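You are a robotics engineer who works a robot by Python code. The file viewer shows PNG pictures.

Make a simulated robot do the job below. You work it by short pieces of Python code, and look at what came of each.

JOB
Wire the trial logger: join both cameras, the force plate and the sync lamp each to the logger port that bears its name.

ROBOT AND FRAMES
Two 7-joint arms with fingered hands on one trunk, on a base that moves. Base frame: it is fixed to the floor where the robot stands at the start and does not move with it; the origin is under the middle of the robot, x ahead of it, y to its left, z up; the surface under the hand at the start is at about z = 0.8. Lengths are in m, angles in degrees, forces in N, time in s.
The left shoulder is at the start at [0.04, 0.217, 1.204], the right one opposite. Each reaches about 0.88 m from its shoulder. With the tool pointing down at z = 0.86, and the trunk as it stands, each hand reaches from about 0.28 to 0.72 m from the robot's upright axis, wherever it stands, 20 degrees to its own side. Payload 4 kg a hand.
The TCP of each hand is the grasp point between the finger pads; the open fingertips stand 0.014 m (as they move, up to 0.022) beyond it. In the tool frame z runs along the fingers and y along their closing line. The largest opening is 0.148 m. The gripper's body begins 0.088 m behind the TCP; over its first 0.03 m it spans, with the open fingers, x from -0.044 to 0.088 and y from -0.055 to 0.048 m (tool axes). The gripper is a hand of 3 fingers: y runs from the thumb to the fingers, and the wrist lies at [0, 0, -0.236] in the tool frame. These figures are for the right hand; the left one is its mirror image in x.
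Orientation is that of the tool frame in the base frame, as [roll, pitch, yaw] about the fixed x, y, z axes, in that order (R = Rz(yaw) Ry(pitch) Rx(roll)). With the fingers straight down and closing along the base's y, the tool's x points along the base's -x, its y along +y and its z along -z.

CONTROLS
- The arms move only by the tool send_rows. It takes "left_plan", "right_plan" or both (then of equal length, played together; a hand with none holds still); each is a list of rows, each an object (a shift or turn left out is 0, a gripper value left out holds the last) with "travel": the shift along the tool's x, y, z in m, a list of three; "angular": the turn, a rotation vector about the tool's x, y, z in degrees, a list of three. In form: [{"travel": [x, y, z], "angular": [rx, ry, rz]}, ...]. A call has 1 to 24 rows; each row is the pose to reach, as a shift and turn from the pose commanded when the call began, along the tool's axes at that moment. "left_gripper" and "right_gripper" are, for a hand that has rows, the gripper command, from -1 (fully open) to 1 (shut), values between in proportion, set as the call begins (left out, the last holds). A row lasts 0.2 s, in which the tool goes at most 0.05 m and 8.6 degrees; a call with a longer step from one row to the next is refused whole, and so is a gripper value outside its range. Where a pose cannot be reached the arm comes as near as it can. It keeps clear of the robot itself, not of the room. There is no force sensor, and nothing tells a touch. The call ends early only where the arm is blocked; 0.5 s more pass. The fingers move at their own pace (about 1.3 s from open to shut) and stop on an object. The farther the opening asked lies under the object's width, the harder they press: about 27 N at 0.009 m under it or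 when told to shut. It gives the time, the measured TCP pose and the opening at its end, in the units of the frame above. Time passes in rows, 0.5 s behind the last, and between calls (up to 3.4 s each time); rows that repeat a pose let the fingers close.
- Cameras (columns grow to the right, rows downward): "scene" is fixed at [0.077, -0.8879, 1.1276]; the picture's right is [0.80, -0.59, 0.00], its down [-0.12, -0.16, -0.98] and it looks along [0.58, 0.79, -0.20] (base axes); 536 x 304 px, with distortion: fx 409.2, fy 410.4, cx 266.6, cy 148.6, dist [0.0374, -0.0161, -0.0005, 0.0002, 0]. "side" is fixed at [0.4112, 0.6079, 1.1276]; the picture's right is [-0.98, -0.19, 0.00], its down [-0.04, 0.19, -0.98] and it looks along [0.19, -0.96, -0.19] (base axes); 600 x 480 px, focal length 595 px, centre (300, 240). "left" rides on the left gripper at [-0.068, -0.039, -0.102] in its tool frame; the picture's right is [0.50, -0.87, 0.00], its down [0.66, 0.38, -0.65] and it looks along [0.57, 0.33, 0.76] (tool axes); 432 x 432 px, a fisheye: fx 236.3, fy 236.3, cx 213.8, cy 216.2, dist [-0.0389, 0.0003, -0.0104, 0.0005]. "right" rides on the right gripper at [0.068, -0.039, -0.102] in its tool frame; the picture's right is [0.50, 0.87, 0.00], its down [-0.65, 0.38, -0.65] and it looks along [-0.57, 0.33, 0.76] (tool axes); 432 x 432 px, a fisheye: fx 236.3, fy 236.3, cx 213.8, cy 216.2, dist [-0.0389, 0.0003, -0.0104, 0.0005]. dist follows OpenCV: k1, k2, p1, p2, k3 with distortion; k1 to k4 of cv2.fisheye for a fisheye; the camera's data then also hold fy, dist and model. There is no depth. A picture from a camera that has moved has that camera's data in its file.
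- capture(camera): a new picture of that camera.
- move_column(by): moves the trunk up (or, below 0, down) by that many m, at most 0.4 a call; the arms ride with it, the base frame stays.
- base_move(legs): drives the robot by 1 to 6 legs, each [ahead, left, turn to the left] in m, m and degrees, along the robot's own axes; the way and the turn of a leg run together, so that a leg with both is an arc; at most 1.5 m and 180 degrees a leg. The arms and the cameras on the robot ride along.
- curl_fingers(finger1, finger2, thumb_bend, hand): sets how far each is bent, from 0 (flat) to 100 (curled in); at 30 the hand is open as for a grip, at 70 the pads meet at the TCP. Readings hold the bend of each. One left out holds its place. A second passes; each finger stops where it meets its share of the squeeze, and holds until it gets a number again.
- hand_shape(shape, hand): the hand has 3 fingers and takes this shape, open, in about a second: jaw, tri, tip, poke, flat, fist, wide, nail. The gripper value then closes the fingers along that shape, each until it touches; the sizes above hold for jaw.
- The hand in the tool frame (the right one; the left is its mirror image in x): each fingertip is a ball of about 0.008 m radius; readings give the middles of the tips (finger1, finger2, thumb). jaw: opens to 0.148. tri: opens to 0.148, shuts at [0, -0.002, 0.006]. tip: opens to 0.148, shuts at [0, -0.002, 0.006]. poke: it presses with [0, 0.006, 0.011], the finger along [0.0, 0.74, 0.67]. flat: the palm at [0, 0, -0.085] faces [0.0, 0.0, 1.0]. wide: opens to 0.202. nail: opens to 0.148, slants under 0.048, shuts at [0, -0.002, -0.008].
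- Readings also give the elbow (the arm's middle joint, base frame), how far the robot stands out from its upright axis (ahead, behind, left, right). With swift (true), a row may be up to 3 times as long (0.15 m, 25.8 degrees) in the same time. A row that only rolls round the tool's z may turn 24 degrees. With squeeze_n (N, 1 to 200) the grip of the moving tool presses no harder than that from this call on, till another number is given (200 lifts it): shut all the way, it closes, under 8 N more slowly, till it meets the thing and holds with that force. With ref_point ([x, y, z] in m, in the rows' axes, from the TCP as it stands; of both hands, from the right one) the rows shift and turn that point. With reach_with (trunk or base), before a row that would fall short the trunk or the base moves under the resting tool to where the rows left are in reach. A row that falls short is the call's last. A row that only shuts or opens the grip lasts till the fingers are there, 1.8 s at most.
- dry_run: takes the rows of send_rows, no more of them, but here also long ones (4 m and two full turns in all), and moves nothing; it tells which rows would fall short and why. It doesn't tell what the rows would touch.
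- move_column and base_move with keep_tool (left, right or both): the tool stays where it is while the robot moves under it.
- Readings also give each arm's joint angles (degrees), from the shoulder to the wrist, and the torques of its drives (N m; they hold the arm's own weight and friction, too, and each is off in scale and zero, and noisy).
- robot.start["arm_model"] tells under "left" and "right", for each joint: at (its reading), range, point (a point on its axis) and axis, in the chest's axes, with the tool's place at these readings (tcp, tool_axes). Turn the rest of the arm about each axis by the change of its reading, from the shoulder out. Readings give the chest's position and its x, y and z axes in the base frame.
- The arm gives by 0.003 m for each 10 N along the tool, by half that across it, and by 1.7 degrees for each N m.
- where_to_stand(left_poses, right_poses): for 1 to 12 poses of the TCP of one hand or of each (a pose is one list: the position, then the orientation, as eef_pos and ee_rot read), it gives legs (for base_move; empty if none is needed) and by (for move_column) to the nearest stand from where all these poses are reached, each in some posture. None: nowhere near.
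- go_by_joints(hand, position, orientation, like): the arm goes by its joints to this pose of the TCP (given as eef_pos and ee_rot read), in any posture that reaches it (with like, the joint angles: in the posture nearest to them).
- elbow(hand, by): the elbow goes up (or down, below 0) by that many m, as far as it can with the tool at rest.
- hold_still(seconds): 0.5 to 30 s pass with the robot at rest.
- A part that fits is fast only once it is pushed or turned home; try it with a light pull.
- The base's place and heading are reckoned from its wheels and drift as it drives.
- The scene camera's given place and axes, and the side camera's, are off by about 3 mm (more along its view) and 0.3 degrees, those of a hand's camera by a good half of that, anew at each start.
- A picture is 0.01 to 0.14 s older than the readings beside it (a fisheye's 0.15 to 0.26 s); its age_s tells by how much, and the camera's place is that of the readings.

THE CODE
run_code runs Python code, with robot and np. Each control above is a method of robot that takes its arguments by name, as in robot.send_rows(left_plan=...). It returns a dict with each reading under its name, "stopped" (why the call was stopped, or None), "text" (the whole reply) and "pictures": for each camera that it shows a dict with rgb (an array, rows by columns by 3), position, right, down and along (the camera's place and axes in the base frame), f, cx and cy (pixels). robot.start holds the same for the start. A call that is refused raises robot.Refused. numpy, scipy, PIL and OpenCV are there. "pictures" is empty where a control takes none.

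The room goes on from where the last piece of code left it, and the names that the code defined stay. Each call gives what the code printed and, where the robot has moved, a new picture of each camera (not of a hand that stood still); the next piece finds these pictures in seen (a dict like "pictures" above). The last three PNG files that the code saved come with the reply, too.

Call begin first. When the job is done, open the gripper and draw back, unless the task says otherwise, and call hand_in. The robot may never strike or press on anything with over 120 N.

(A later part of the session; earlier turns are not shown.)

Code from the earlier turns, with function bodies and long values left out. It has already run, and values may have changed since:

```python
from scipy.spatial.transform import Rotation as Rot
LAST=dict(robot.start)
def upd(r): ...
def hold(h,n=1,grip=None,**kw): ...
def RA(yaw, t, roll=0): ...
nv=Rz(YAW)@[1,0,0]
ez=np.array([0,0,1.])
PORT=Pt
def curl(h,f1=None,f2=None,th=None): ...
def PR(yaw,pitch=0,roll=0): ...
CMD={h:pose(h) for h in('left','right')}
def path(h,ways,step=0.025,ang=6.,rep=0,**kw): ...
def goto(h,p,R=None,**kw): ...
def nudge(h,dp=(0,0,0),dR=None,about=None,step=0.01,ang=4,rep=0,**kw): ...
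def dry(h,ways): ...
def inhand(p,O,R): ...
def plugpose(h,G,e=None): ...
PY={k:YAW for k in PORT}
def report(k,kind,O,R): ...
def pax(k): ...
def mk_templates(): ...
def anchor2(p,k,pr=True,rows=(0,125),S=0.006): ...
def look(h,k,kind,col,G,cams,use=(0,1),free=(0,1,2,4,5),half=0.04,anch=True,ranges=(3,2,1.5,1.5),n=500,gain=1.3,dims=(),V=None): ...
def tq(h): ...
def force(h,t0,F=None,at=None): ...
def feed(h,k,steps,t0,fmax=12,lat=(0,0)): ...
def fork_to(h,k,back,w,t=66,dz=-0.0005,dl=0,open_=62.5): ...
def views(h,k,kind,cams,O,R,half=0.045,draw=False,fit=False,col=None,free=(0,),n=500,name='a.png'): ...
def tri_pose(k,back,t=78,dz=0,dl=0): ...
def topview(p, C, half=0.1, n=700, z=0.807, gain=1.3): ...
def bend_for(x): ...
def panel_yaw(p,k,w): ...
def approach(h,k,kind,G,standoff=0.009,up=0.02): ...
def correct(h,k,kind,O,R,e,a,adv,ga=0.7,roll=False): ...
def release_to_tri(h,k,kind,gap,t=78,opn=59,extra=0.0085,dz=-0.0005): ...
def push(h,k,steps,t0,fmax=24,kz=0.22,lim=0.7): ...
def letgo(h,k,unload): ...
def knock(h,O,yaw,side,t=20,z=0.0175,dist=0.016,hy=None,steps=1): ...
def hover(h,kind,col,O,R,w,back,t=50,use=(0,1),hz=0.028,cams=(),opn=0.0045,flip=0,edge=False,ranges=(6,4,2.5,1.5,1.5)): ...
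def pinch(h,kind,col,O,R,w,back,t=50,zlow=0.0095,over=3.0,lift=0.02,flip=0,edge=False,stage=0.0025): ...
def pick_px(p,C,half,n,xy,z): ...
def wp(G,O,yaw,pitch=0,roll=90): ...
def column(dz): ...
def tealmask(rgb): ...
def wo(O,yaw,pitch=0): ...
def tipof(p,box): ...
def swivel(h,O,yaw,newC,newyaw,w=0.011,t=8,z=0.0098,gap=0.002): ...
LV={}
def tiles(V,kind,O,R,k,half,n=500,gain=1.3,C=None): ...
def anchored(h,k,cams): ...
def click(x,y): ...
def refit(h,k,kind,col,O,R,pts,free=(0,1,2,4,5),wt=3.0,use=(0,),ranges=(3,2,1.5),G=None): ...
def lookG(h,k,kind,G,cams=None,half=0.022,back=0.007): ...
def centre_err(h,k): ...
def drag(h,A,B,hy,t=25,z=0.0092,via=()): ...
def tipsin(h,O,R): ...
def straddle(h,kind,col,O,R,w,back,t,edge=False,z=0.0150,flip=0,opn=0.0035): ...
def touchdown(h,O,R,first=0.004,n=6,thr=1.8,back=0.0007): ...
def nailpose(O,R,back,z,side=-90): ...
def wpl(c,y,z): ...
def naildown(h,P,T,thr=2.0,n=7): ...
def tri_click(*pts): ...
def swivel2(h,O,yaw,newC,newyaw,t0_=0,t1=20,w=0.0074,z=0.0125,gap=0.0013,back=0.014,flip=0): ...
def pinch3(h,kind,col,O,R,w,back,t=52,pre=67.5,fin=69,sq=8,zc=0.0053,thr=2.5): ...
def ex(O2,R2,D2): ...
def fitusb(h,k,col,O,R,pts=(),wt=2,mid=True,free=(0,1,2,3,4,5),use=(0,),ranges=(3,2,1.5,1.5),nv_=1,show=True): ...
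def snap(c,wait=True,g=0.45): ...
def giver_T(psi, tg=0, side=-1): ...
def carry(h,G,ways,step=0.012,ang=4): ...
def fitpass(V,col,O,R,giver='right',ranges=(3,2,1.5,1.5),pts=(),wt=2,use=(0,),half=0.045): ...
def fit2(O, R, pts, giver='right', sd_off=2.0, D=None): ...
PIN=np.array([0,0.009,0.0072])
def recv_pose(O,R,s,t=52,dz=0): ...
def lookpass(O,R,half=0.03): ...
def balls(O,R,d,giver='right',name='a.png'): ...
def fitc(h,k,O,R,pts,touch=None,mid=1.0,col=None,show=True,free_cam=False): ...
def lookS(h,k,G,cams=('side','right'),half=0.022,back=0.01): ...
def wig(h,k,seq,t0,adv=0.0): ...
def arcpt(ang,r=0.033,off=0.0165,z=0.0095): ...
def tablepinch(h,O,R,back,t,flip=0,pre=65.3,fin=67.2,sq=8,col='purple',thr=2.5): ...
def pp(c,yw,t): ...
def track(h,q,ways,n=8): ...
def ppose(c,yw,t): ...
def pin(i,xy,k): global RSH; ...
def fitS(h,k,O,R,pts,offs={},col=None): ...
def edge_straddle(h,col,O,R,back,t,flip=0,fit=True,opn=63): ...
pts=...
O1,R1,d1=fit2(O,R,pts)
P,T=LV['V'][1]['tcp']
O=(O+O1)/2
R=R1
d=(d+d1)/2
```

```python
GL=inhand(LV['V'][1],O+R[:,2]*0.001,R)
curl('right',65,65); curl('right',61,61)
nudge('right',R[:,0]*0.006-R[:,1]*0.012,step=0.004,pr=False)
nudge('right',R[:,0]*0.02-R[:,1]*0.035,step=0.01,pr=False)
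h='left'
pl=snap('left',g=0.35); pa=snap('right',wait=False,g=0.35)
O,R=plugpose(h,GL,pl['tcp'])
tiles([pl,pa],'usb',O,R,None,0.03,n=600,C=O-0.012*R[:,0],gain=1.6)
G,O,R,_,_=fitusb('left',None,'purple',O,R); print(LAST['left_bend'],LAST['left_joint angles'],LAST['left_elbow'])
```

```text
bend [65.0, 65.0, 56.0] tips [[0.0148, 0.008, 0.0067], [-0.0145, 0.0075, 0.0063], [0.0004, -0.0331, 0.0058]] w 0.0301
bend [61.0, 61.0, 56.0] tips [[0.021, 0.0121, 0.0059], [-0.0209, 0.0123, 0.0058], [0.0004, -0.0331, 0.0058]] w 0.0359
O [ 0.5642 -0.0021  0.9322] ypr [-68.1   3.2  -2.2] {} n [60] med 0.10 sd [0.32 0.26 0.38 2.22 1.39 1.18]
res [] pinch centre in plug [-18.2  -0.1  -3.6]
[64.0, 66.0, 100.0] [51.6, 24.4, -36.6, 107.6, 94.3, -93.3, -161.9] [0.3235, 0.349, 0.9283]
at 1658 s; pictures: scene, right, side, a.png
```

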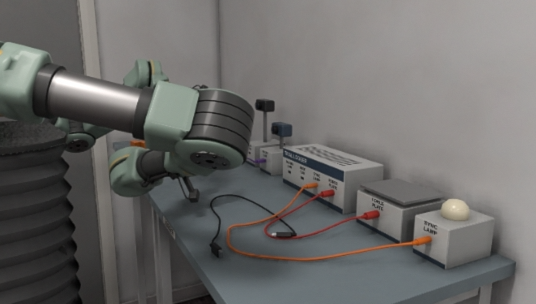

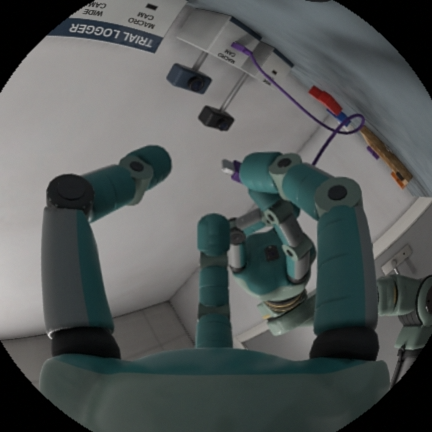

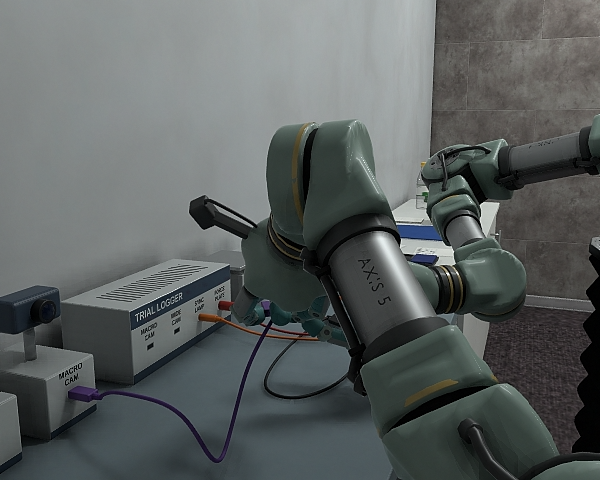

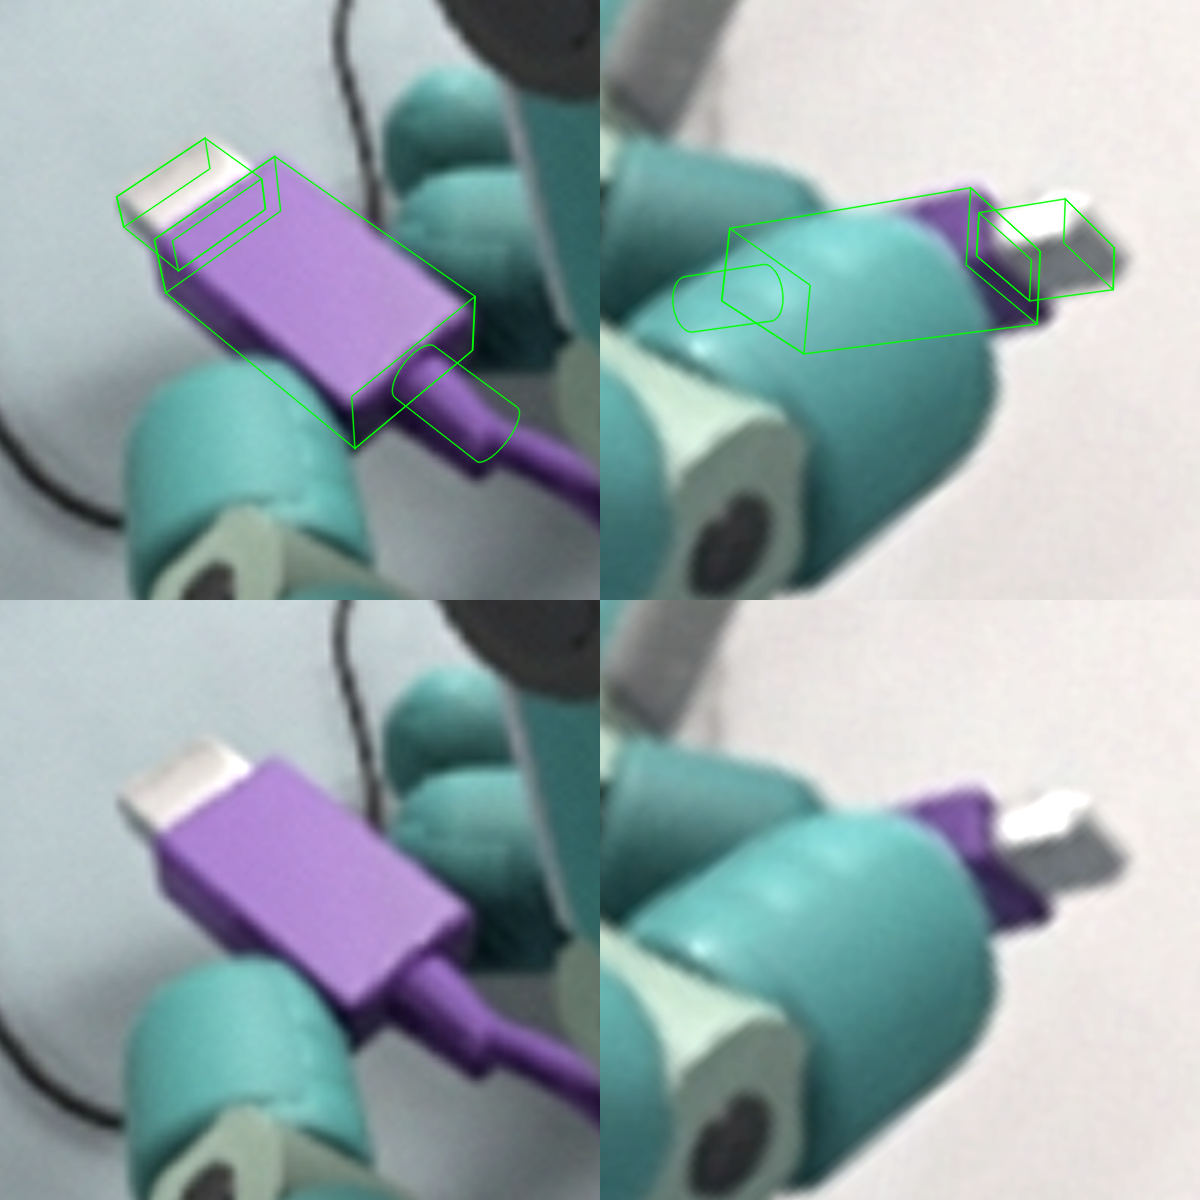

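```python
k='Lm'; F=PR(PY[k])
P,T=CMD['right']
ways=[(P+np.array([-0.0,-0.05,0.03]),T),(np.array([0.58,-0.20,0.97]),RA(20,58))]
r=dry('right',ways)
path('right',ways)
curl('right',61,61,38)
G0=G
carry('left',G,[([0.61,-0.03,0.90],PR(-40,0,0))])
r=upd(robot.elbow(hand='left',by=0.08)); print(LAST['left_joint angles'],LAST['left_elbow'])
carry('left',G,[(PORT[k]-nv*0.05+ez*0.01,F),(PORT[k]-nv*0.025,F)])
print(LAST['left_joint angles'],LAST['left_elbow'])
goto('right',[0.662,-0.215,0.897],RA(20,58))
RSH=None
O,R=lookS(h,k,G)
```

```text
every row is in reach
right cmd [ 0.58   -0.1998  0.9699] read-cmd [ 0.2  1.4 -0.9] [ 0.2 -0.   0.2]
bend [61.0, 61.0, 40.0] tips [[0.021, 0.0121, 0.0059], [-0.0209, 0.0123, 0.0058], [0.0001, -0.0672, 0.0067]] w 0.0672
left cmd [ 0.5938 -0.0184  0.9064] read-cmd [ 0.3 -1.4 -0.1] [ 0.2  0.  -0.2]
[58.9, 23.5, -62.5, 111.2, 55.4, -82.6, -120.3] [0.341, 0.3369, 0.9559]
left cmd [ 0.6992 -0.0765  0.8465] read-cmd [ 0.5 -3.1 -1.1] [ 0.3 -0.1  0.1]
[59.7, -2.4, -65.5, 71.9, 30.9, -87.1, -98.0] [0.3606, 0.1782, 0.949]
right cmd [ 0.6617 -0.2147  0.8965] read-cmd [-2.3  2.  -3.6] [0.3 0.  0.2]
left anchor shift mm [-1.  -0.2 -1. ] ncc 0.95
right anchor shift mm [-1.6  1.1  0.2] ncc 0.54
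at 1673 s; pictures: scene, right, left, side, a.png
```

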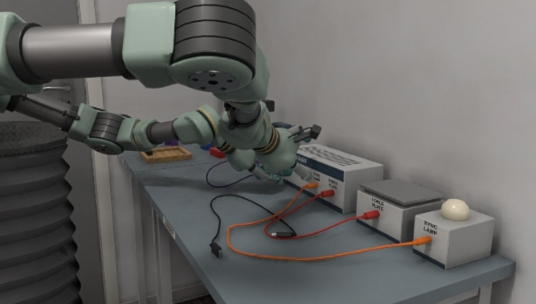

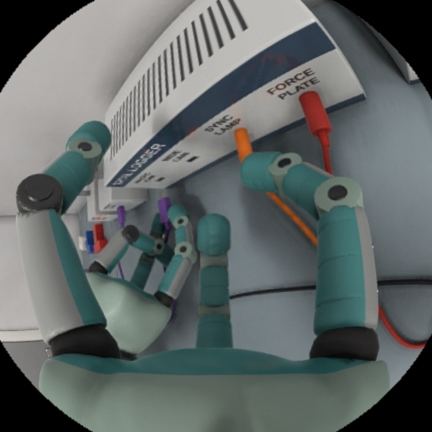

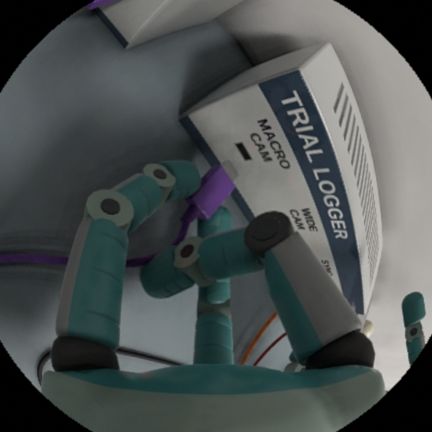

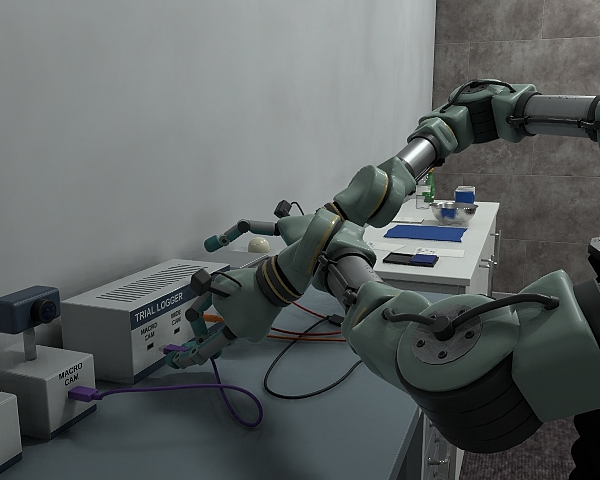

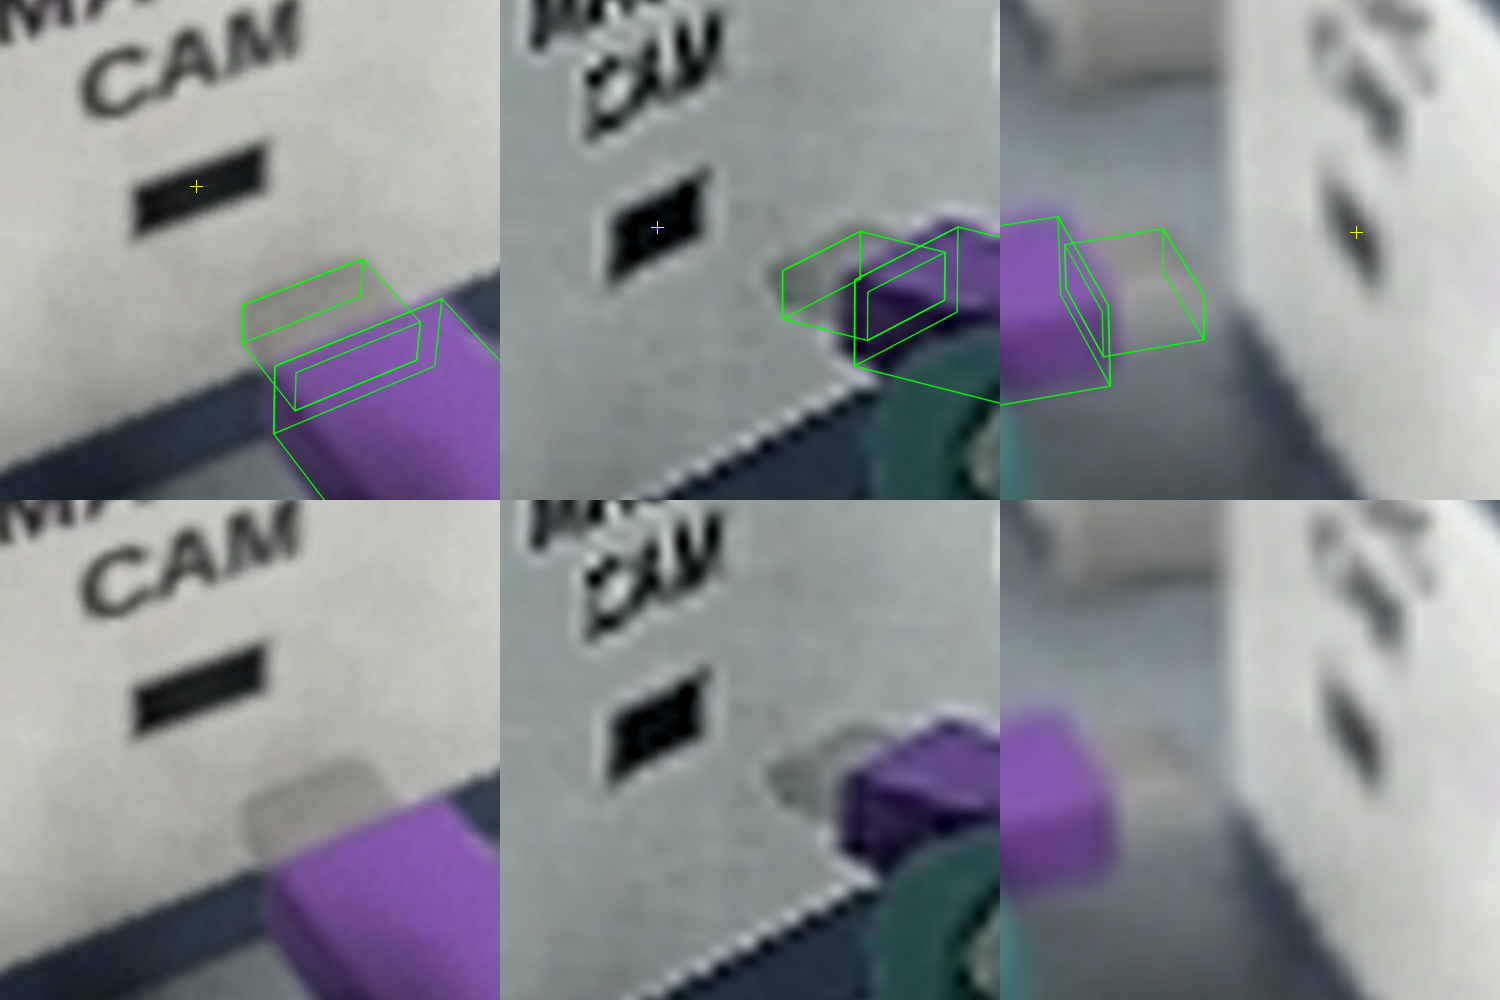

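```python
i,off=pin(2,(1353,230),k); RSH=np.array([-1.6,1.1,0.2])*1e-3+off; LV['V'][2]=dict(LV['V'][2],position=LV['V'][2]['position']+off); print(RSH)
G,O,R,e,a=fitusb(h,k,'purple',O,R,nv_=3,mid=False)
```

```text
[-0.0014  0.0009  0.    ]
O [ 0.7186 -0.0791  0.8392] ypr [-9.4 -3.7 -1.2] {} n [61, 18, 20] med 0.17 sd [0.14 0.17 0.22 1.66 1.29 1.08]
res [] pinch centre in plug [-18.7  -0.3  -2.7]
tip (ahead,left,up) mm [-16.38  -1.12  -0.45] yaw,pitch(down+),roll [ 0.4 -3.7 -1.2]
at 1673 s; pictures: a.png
```

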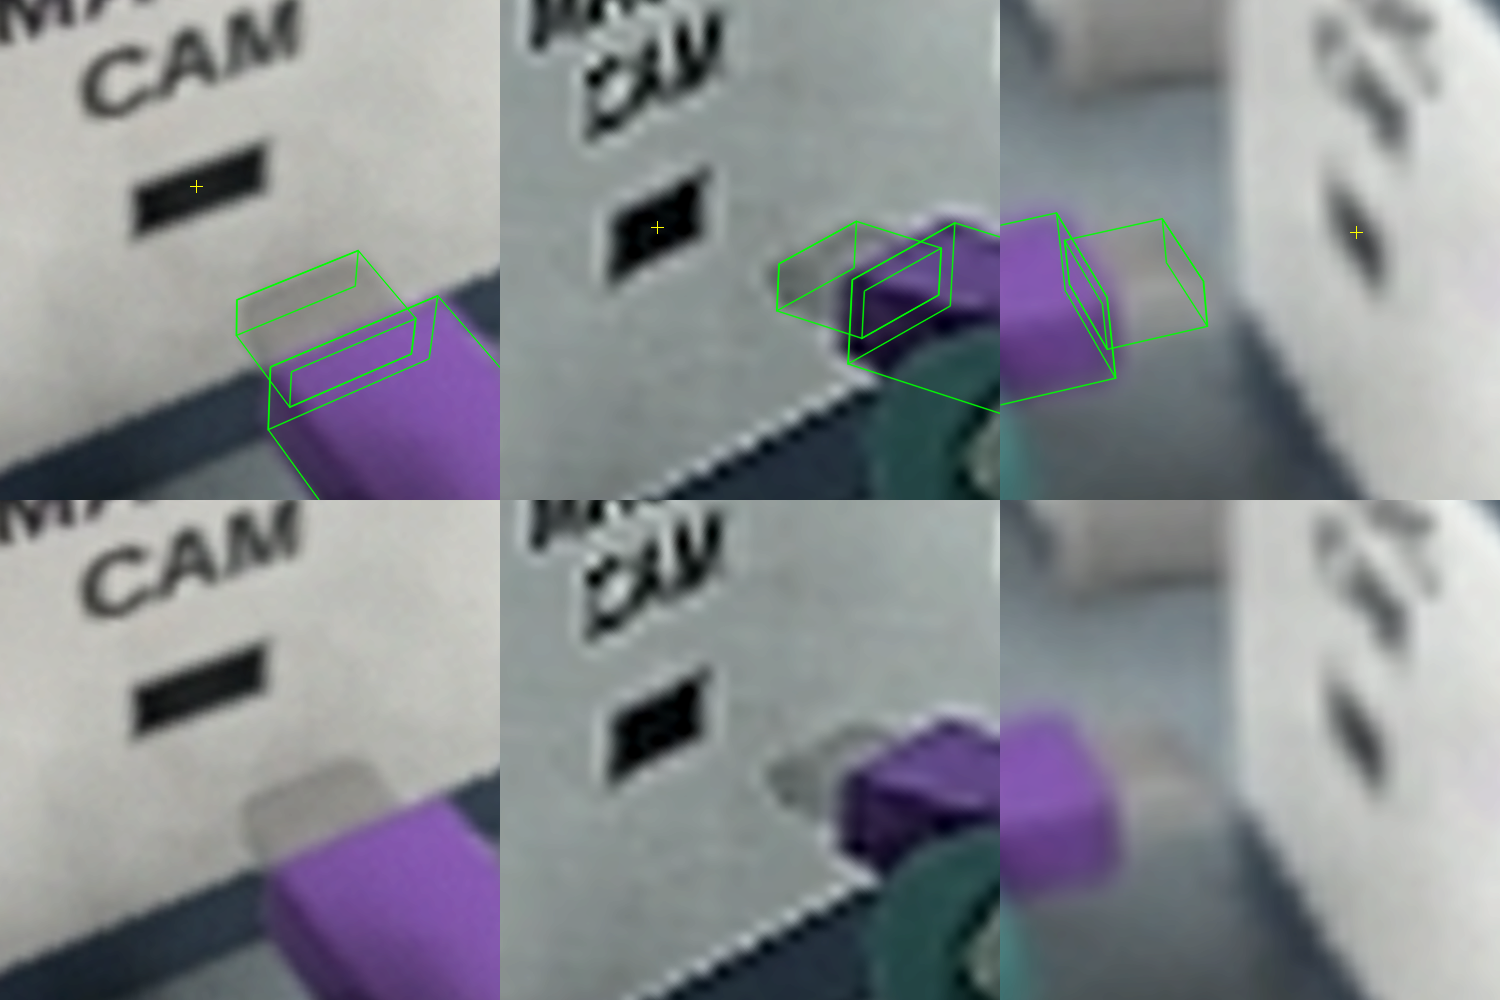

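```python
r=upd(robot.elbow(hand='left',by=0.08)); print(LAST['left_joint angles'],LAST['left_elbow'])
correct(h,k,'usb',O,R,e+np.array([0,-0.0003,-0.0003]),np.array([0.3,-1.5,-2.0]),0.011,ga=1.0,roll=True)
O,R=lookS(h,k,G)
G,O,R,e,a=fitusb(h,k,'purple',O,R,nv_=3,mid=False)
```

```text
[75.8, 0.6, -93.4, 72.1, 45.7, -80.7, -78.4] [0.3935, 0.1887, 1.0275]
left cmd [ 0.7105 -0.0771  0.8479] read-cmd [ 0.3 -0.2 -1.2] [-0.1  0.1 -0.1]
left anchor shift mm [-0.7  0.1 -0.7] ncc 0.95
O [ 0.7301 -0.0787  0.8403] ypr [-9.2 -1.7  1.7] {} n [61, 16, 19] med 0.15 sd [0.14 0.16 0.21 1.66 1.39 1.2 ]
res [] pinch centre in plug [-18.8  -0.   -2.9]
tip (ahead,left,up) mm [-5.06  1.35  0.39] yaw,pitch(down+),roll [ 0.6 -1.7  1.7]
at 1677 s; pictures: scene, left, side, a.png
```

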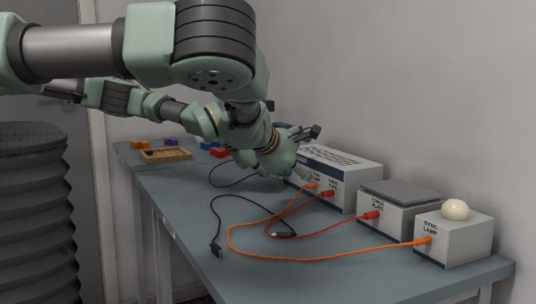

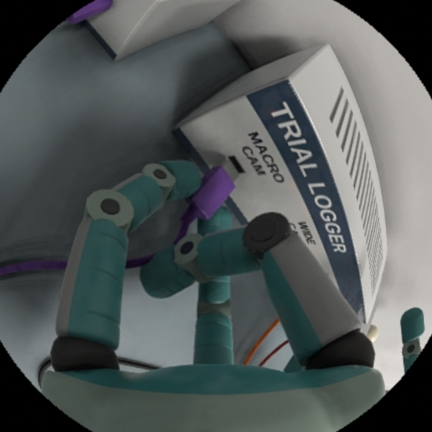

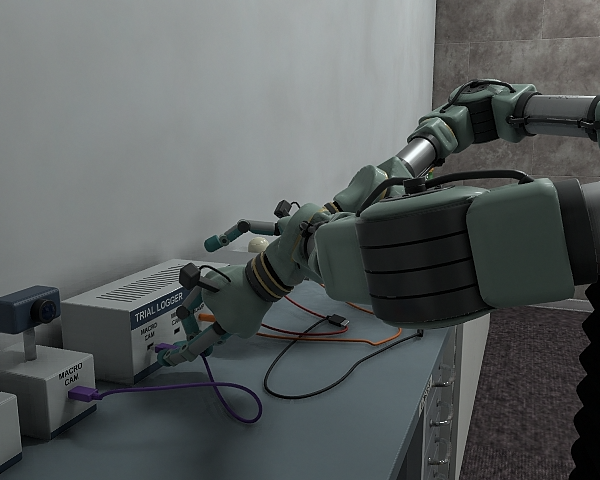

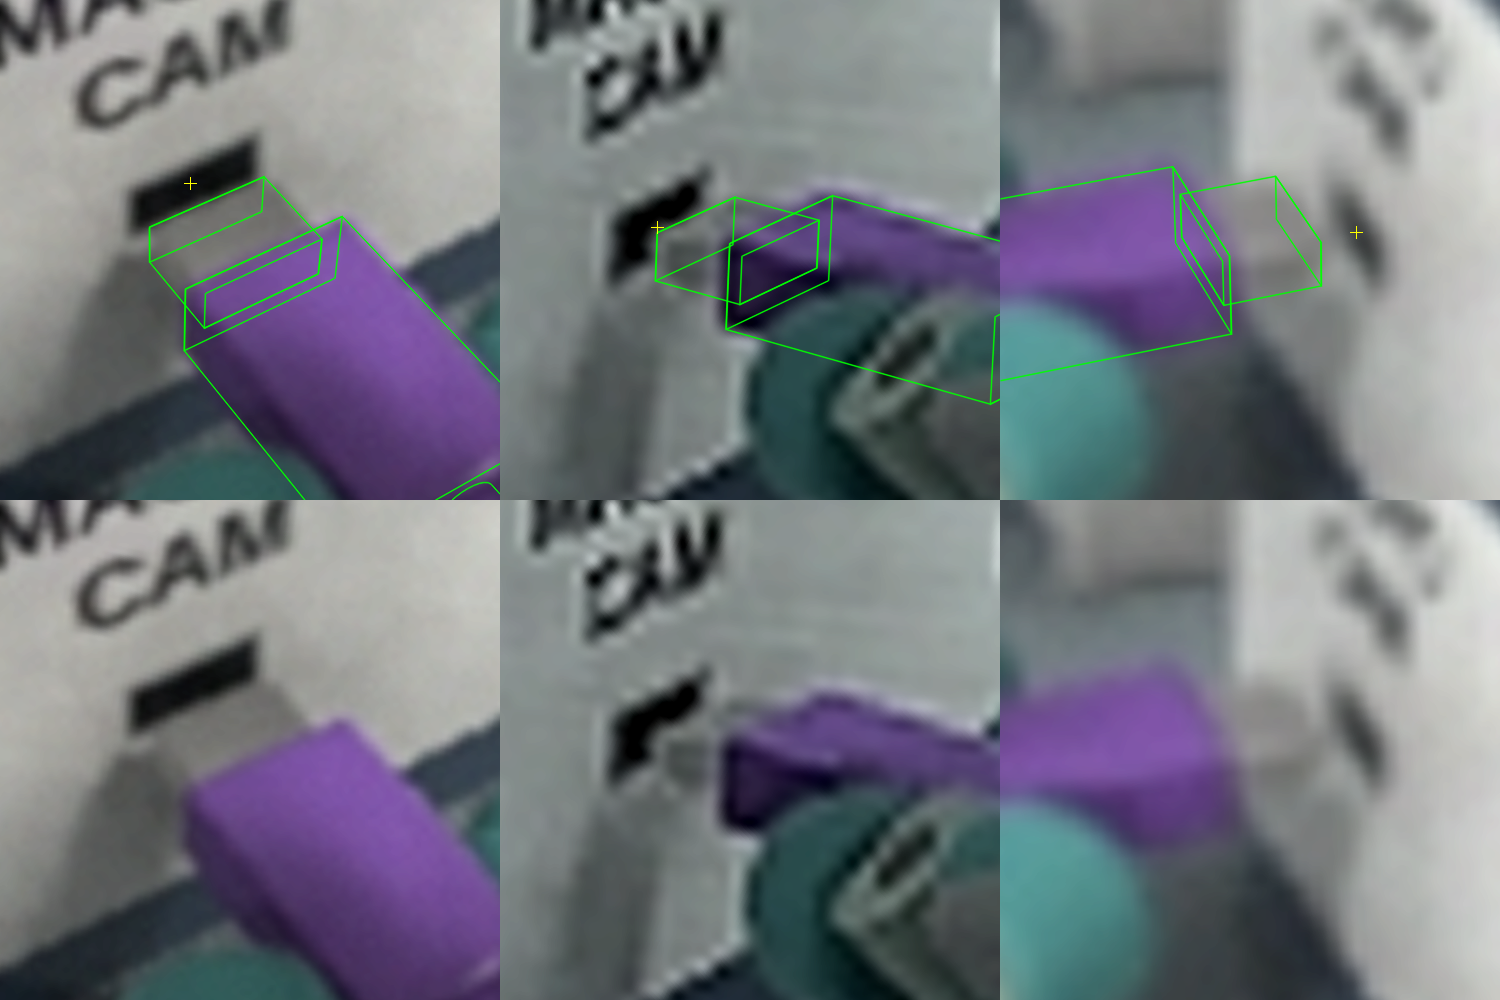

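```python
nudge(h,F@np.array([0.004,-0.001,0.0]),free=False,step=0.002)
O,R=lookS(h,k,G,half=0.018,back=0.006)
G,O,R,e,a=fitusb(h,k,'purple',O,R,nv_=3,mid=False)
```

```text
left cmd [ 0.7142 -0.0787  0.8479] read-cmd [-1.5 -0.5 -0.3] [-0.1 -0.1  0.1]
left anchor shift mm [-0.7  0.1 -0.7] ncc 0.95
O [ 0.7331 -0.0805  0.8411] ypr [-10.7  -2.7   0.8] {} n [54, 17, 20] med 0.09 sd [0.12 0.13 0.19 1.62 1.26 1.24]
res [] pinch centre in plug [-18.6  -0.5  -3. ]
tip (ahead,left,up) mm [-1.79 -0.18  1.26] yaw,pitch(down+),roll [-0.9 -2.7  0.8]
at 1679 s; pictures: scene, side, a.png
```

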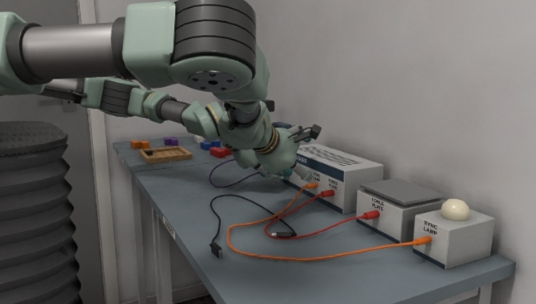

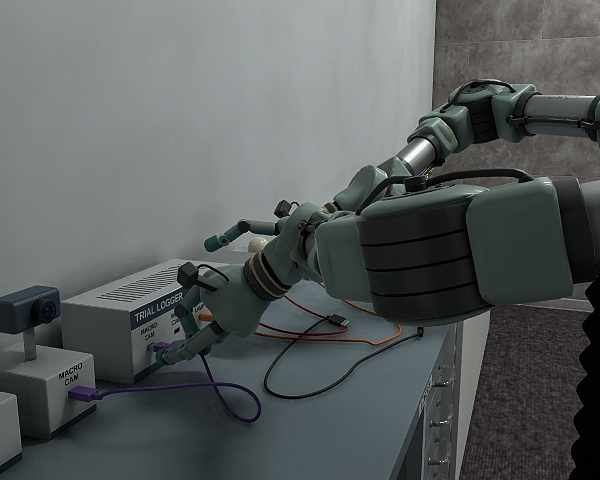

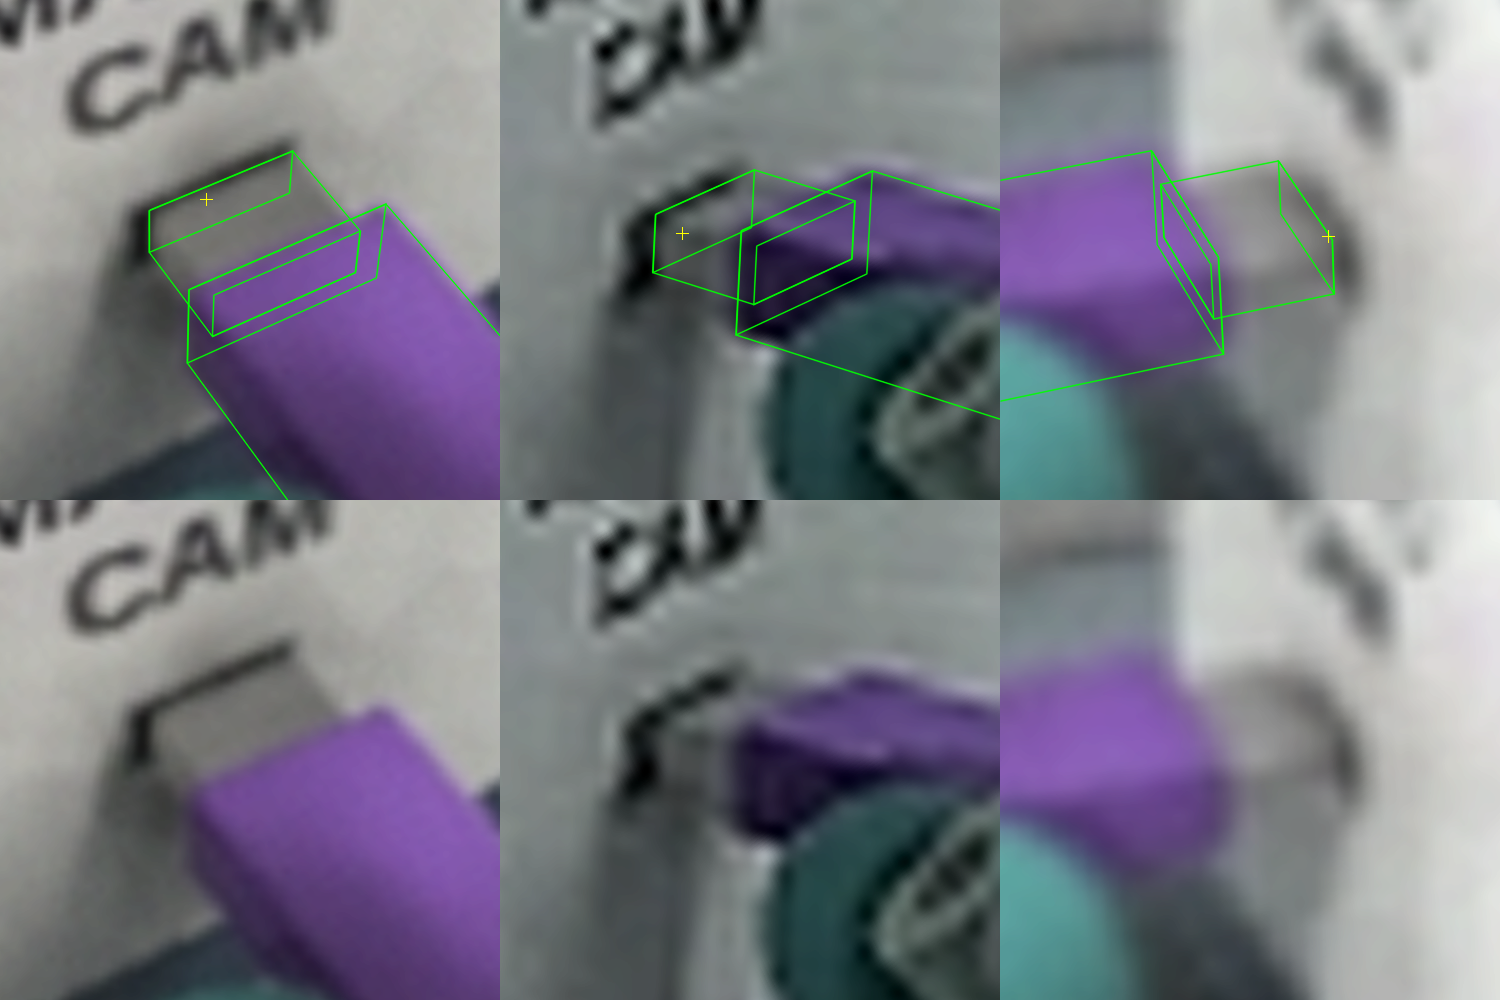

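```python
nudge(h,F@np.array([0.0006,0.0004,-0.0006]),free=False,step=0.002)
t0=tq(h)
feed(h,k,[1.0,1.2,1.2],t0,fmax=5)
O,R=lookS(h,k,G,half=0.018,back=0.006)
G,O,R,e,a=fitusb(h,k,'purple',O,R,nv_=3,mid=False)
```

```text
left cmd [ 0.7149 -0.0785  0.8473] read-cmd [-0.6 -0.8 -0.8] [-0.1  0.  -0. ]
fed 1.0 F [ 2.4 -0.1 -2.2] read-cmd [-1.2  0.  -0.1] [64.0, 66.0, 100.0]
fed 2.2 F [-2.2  0.3 -0.6] read-cmd [-1.  -1.2  0.2] [64.0, 66.0, 100.0]
fed 3.4 F [-1.8  0.  -1.1] read-cmd [-2.1 -1.1  0.1] [64.0, 66.0, 100.0]
left anchor shift mm [-1.4  0.  -1.2] ncc 0.95
O [ 0.7348 -0.0795  0.8399] ypr [-9.2 -4.5 -1.7] {} n [58, 16, 18] med 0.11 sd [0.14 0.13 0.25 1.94 1.85 1.17]
res [] pinch centre in plug [-18.1  -0.7  -3. ]
tip (ahead,left,up) mm [-0.28  1.31  0.36] yaw,pitch(down+),roll [ 0.6 -4.5 -1.7]
at 1681 s; pictures: scene, side, a.png
```

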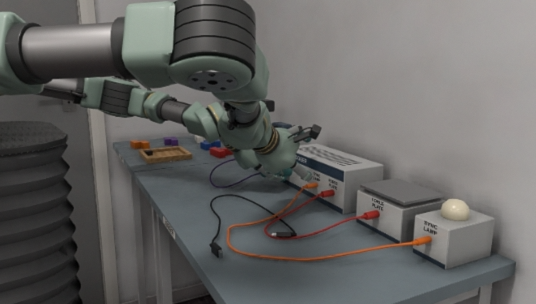

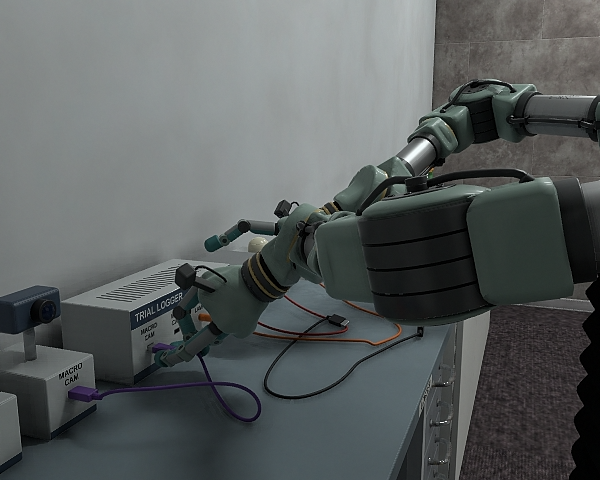

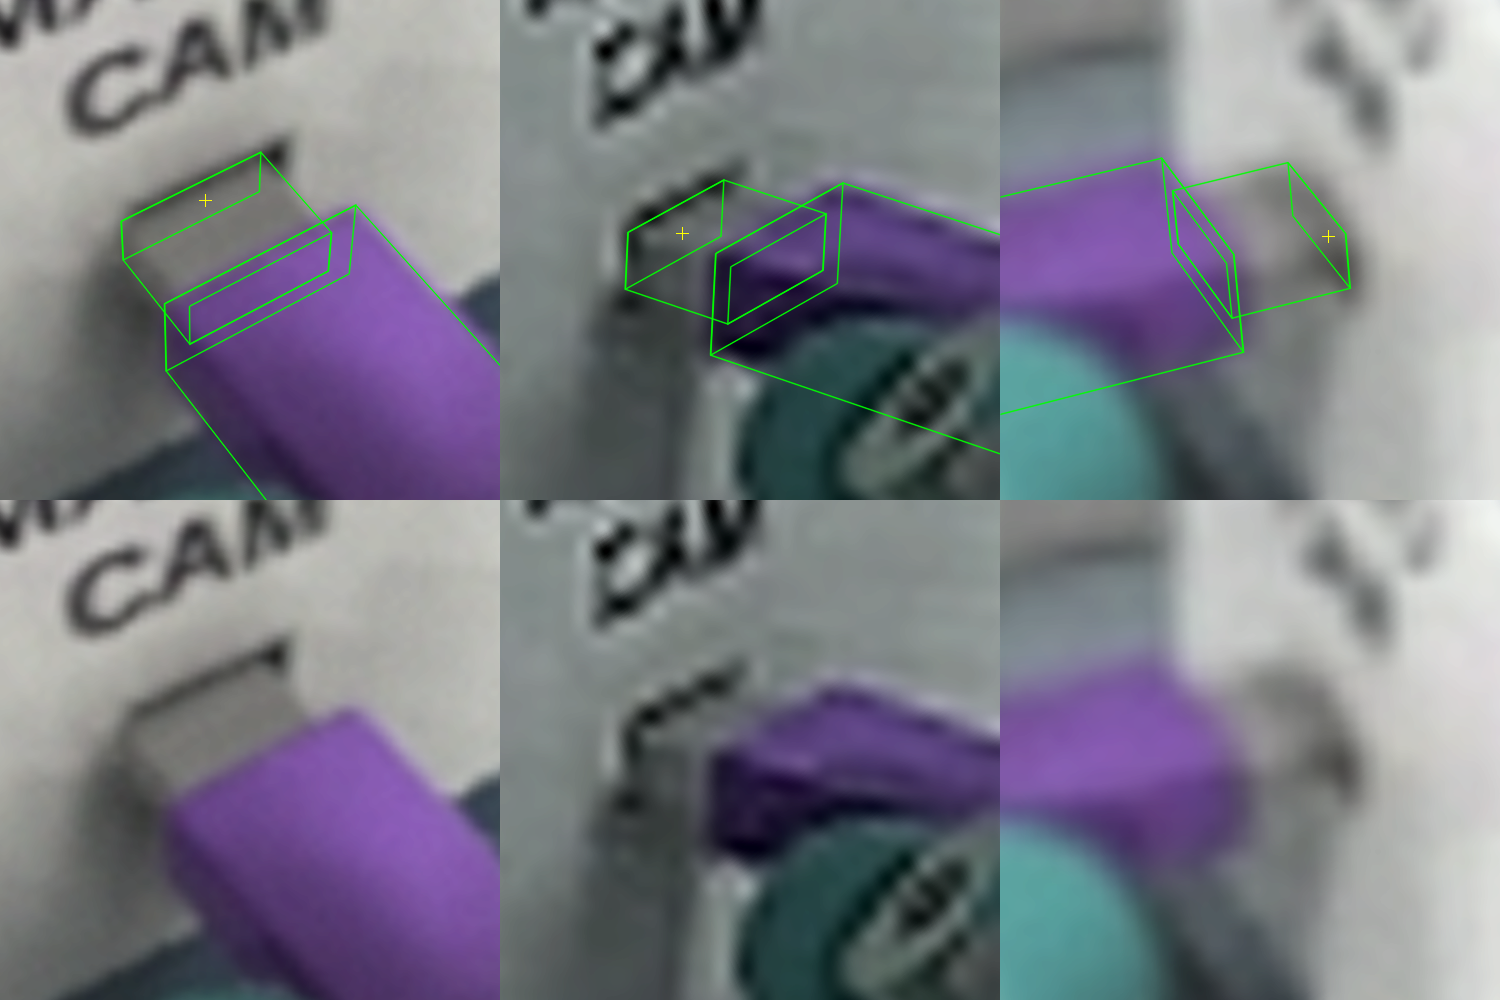

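```python
nudge(h,F@np.array([-0.002,0,0]),free=False,pr=False)
nudge(h,F@np.array([0,-0.0009,0.0001]),Rot.from_rotvec(F[:,0]*np.radians(1.5)).as_matrix(),about=PORT[k],free=False,pr=False)
O,R=lookS(h,k,G,half=0.018,back=0.006)
G,O,R,e,a=fitusb(h,k,'purple',O,R,nv_=3,mid=False)
```

```text
left anchor shift mm [-0.5  0.8 -1. ] ncc 0.96
O [ 0.7347 -0.0793  0.8399] ypr [-8.7 -2.2 -0.6] {} n [60, 16, 18] med 0.13 sd [0.14 0.14 0.23 1.78 1.64 1.18]
res [] pinch centre in plug [-17.7  -0.3  -3.5]
tip (ahead,left,up) mm [-0.43  1.55  0.02] yaw,pitch(down+),roll [ 1.1 -2.2 -0.6]
at 1683 s; pictures: scene, side, a.png
```

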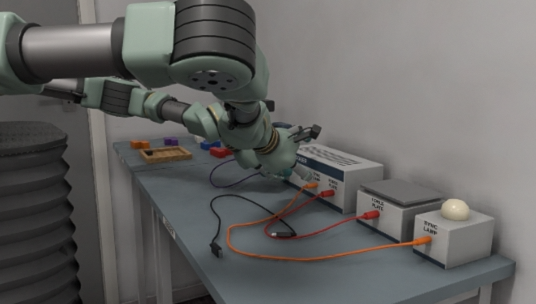

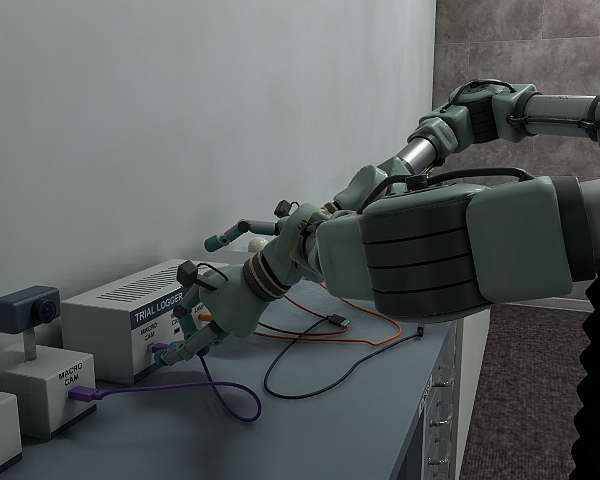

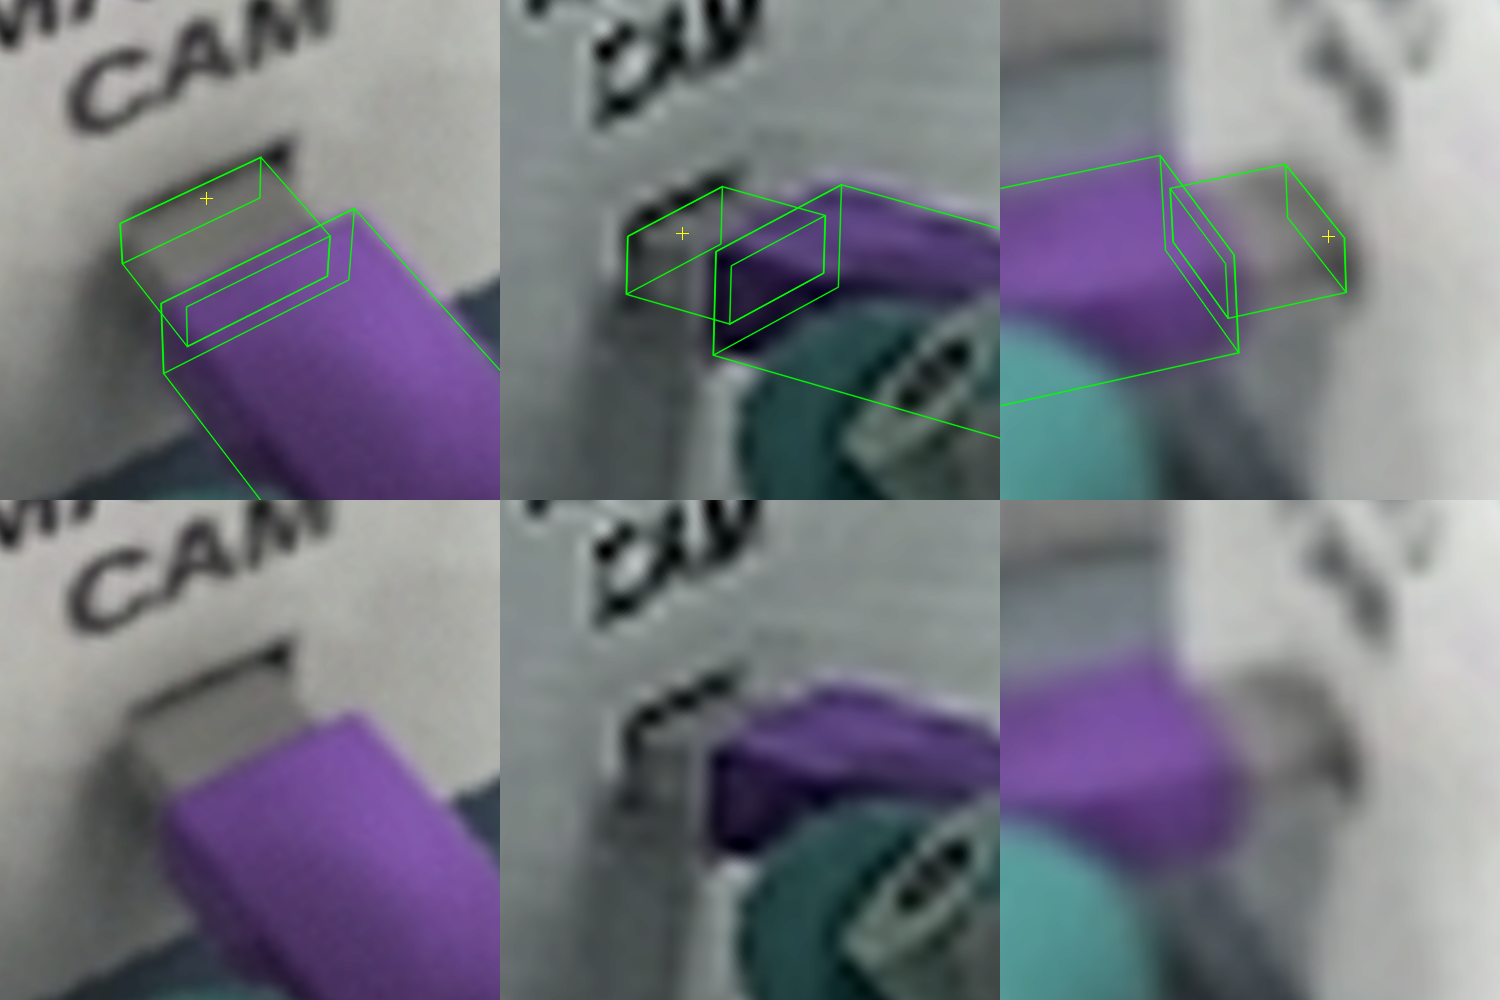

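```python
nudge(h,F@np.array([-0.001,0,0]),free=False,pr=False)
nudge(h,F@np.array([0,-0.0012,0.0]),free=False,pr=False)
O,R=lookS(h,k,G,half=0.018,back=0.006)
G,O,R,e,a=fitusb(h,k,'purple',O,R,nv_=3,mid=False)
```

```text
left anchor shift mm [-0.6  0.7 -1. ] ncc 0.95
O [ 0.7348 -0.0803  0.8393] ypr [-6.  -2.2 -1.4] {} n [60, 18, 19] med 0.12 sd [0.13 0.15 0.22 1.83 1.44 1.22]
res [] pinch centre in plug [-19.   -0.3  -2.4]
tip (ahead,left,up) mm [-0.23  1.07 -0.58] yaw,pitch(down+),roll [ 3.8 -2.2 -1.4]
at 1684 s; pictures: scene, side, a.png
```

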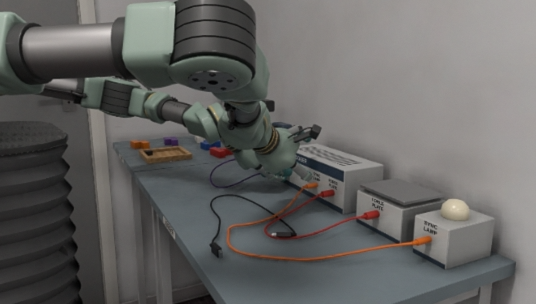

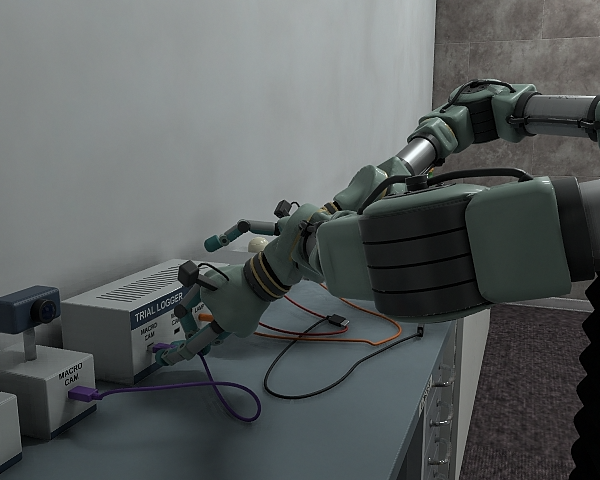

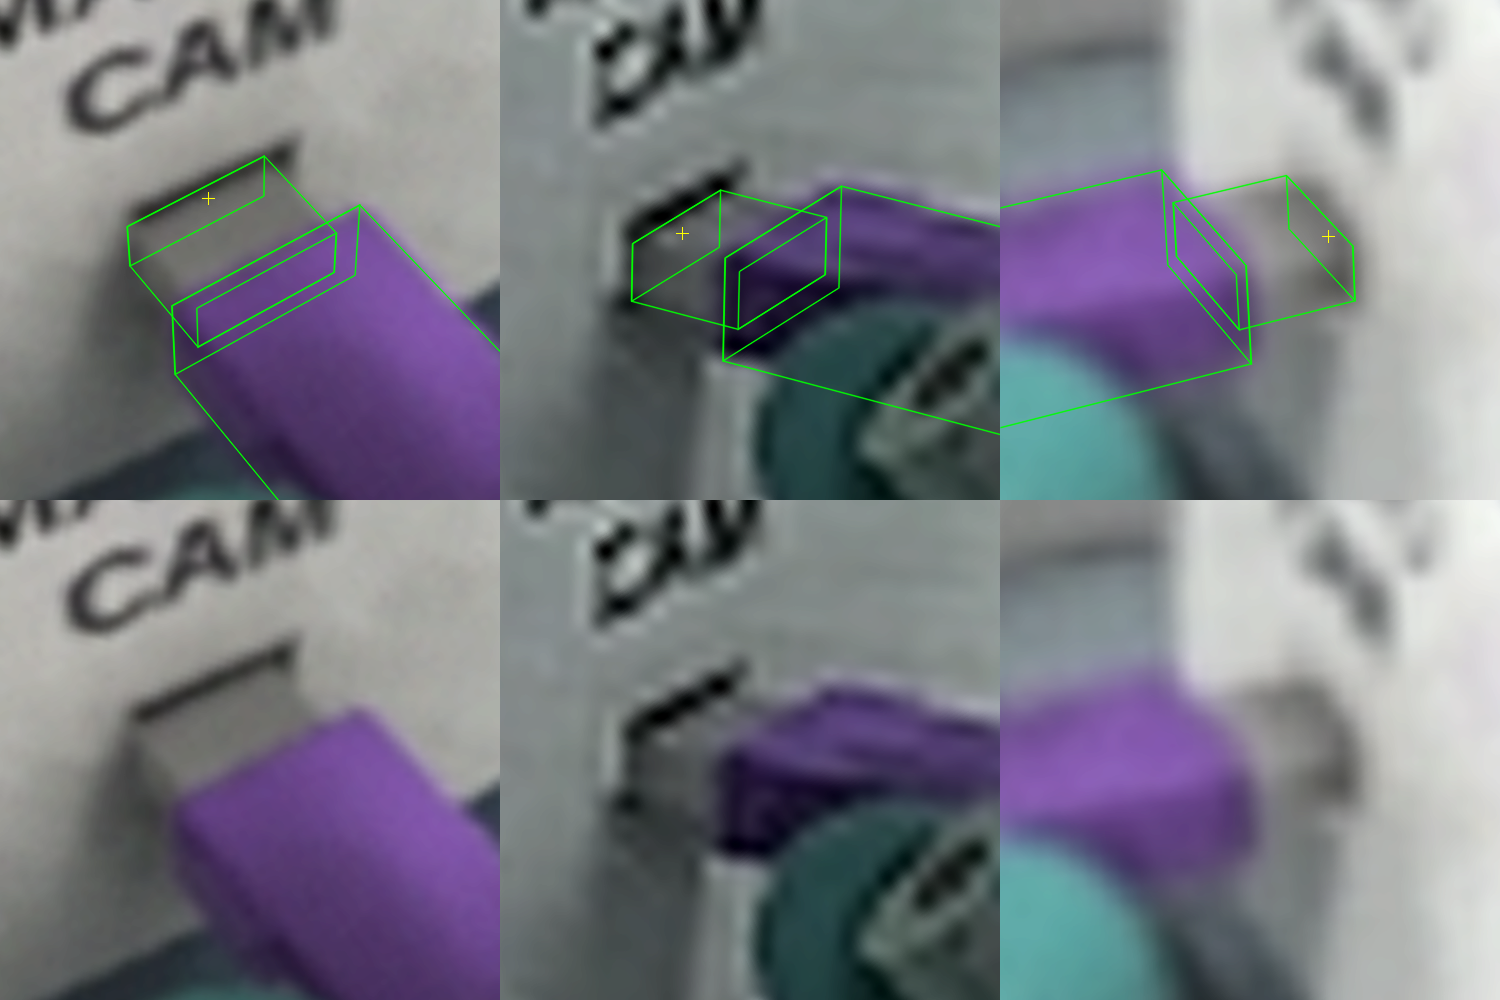

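```python
nudge(h,F@np.array([-0.0016,0,0]),free=False,pr=True); print(force(h,t0,F))
O,R=lookS(h,k,G,half=0.018,back=0.006)
G,O,R,e,a=fitusb(h,k,'purple',O,R,nv_=3,mid=False)
```

```text
left cmd [ 0.7133 -0.0805  0.8474] read-cmd [ 1.7 -0.1 -0.3] [-0.  -0.1 -0. ]
[ 1.269  -0.2423 -0.5605]
left anchor shift mm [-0.8 -0.1 -0.6] ncc 0.95
O [ 0.7332 -0.0812  0.8402] ypr [-7.2 -3.4 -0.5] {} n [63, 17, 20] med 0.12 sd [0.13 0.14 0.23 1.67 1.56 1.04]
res [] pinch centre in plug [-19.2  -0.1  -2.5]
tip (ahead,left,up) mm [-1.64 -0.33  0.49] yaw,pitch(down+),roll [ 2.6 -3.4 -0.5]
at 1686 s; pictures: scene, side, a.png
```

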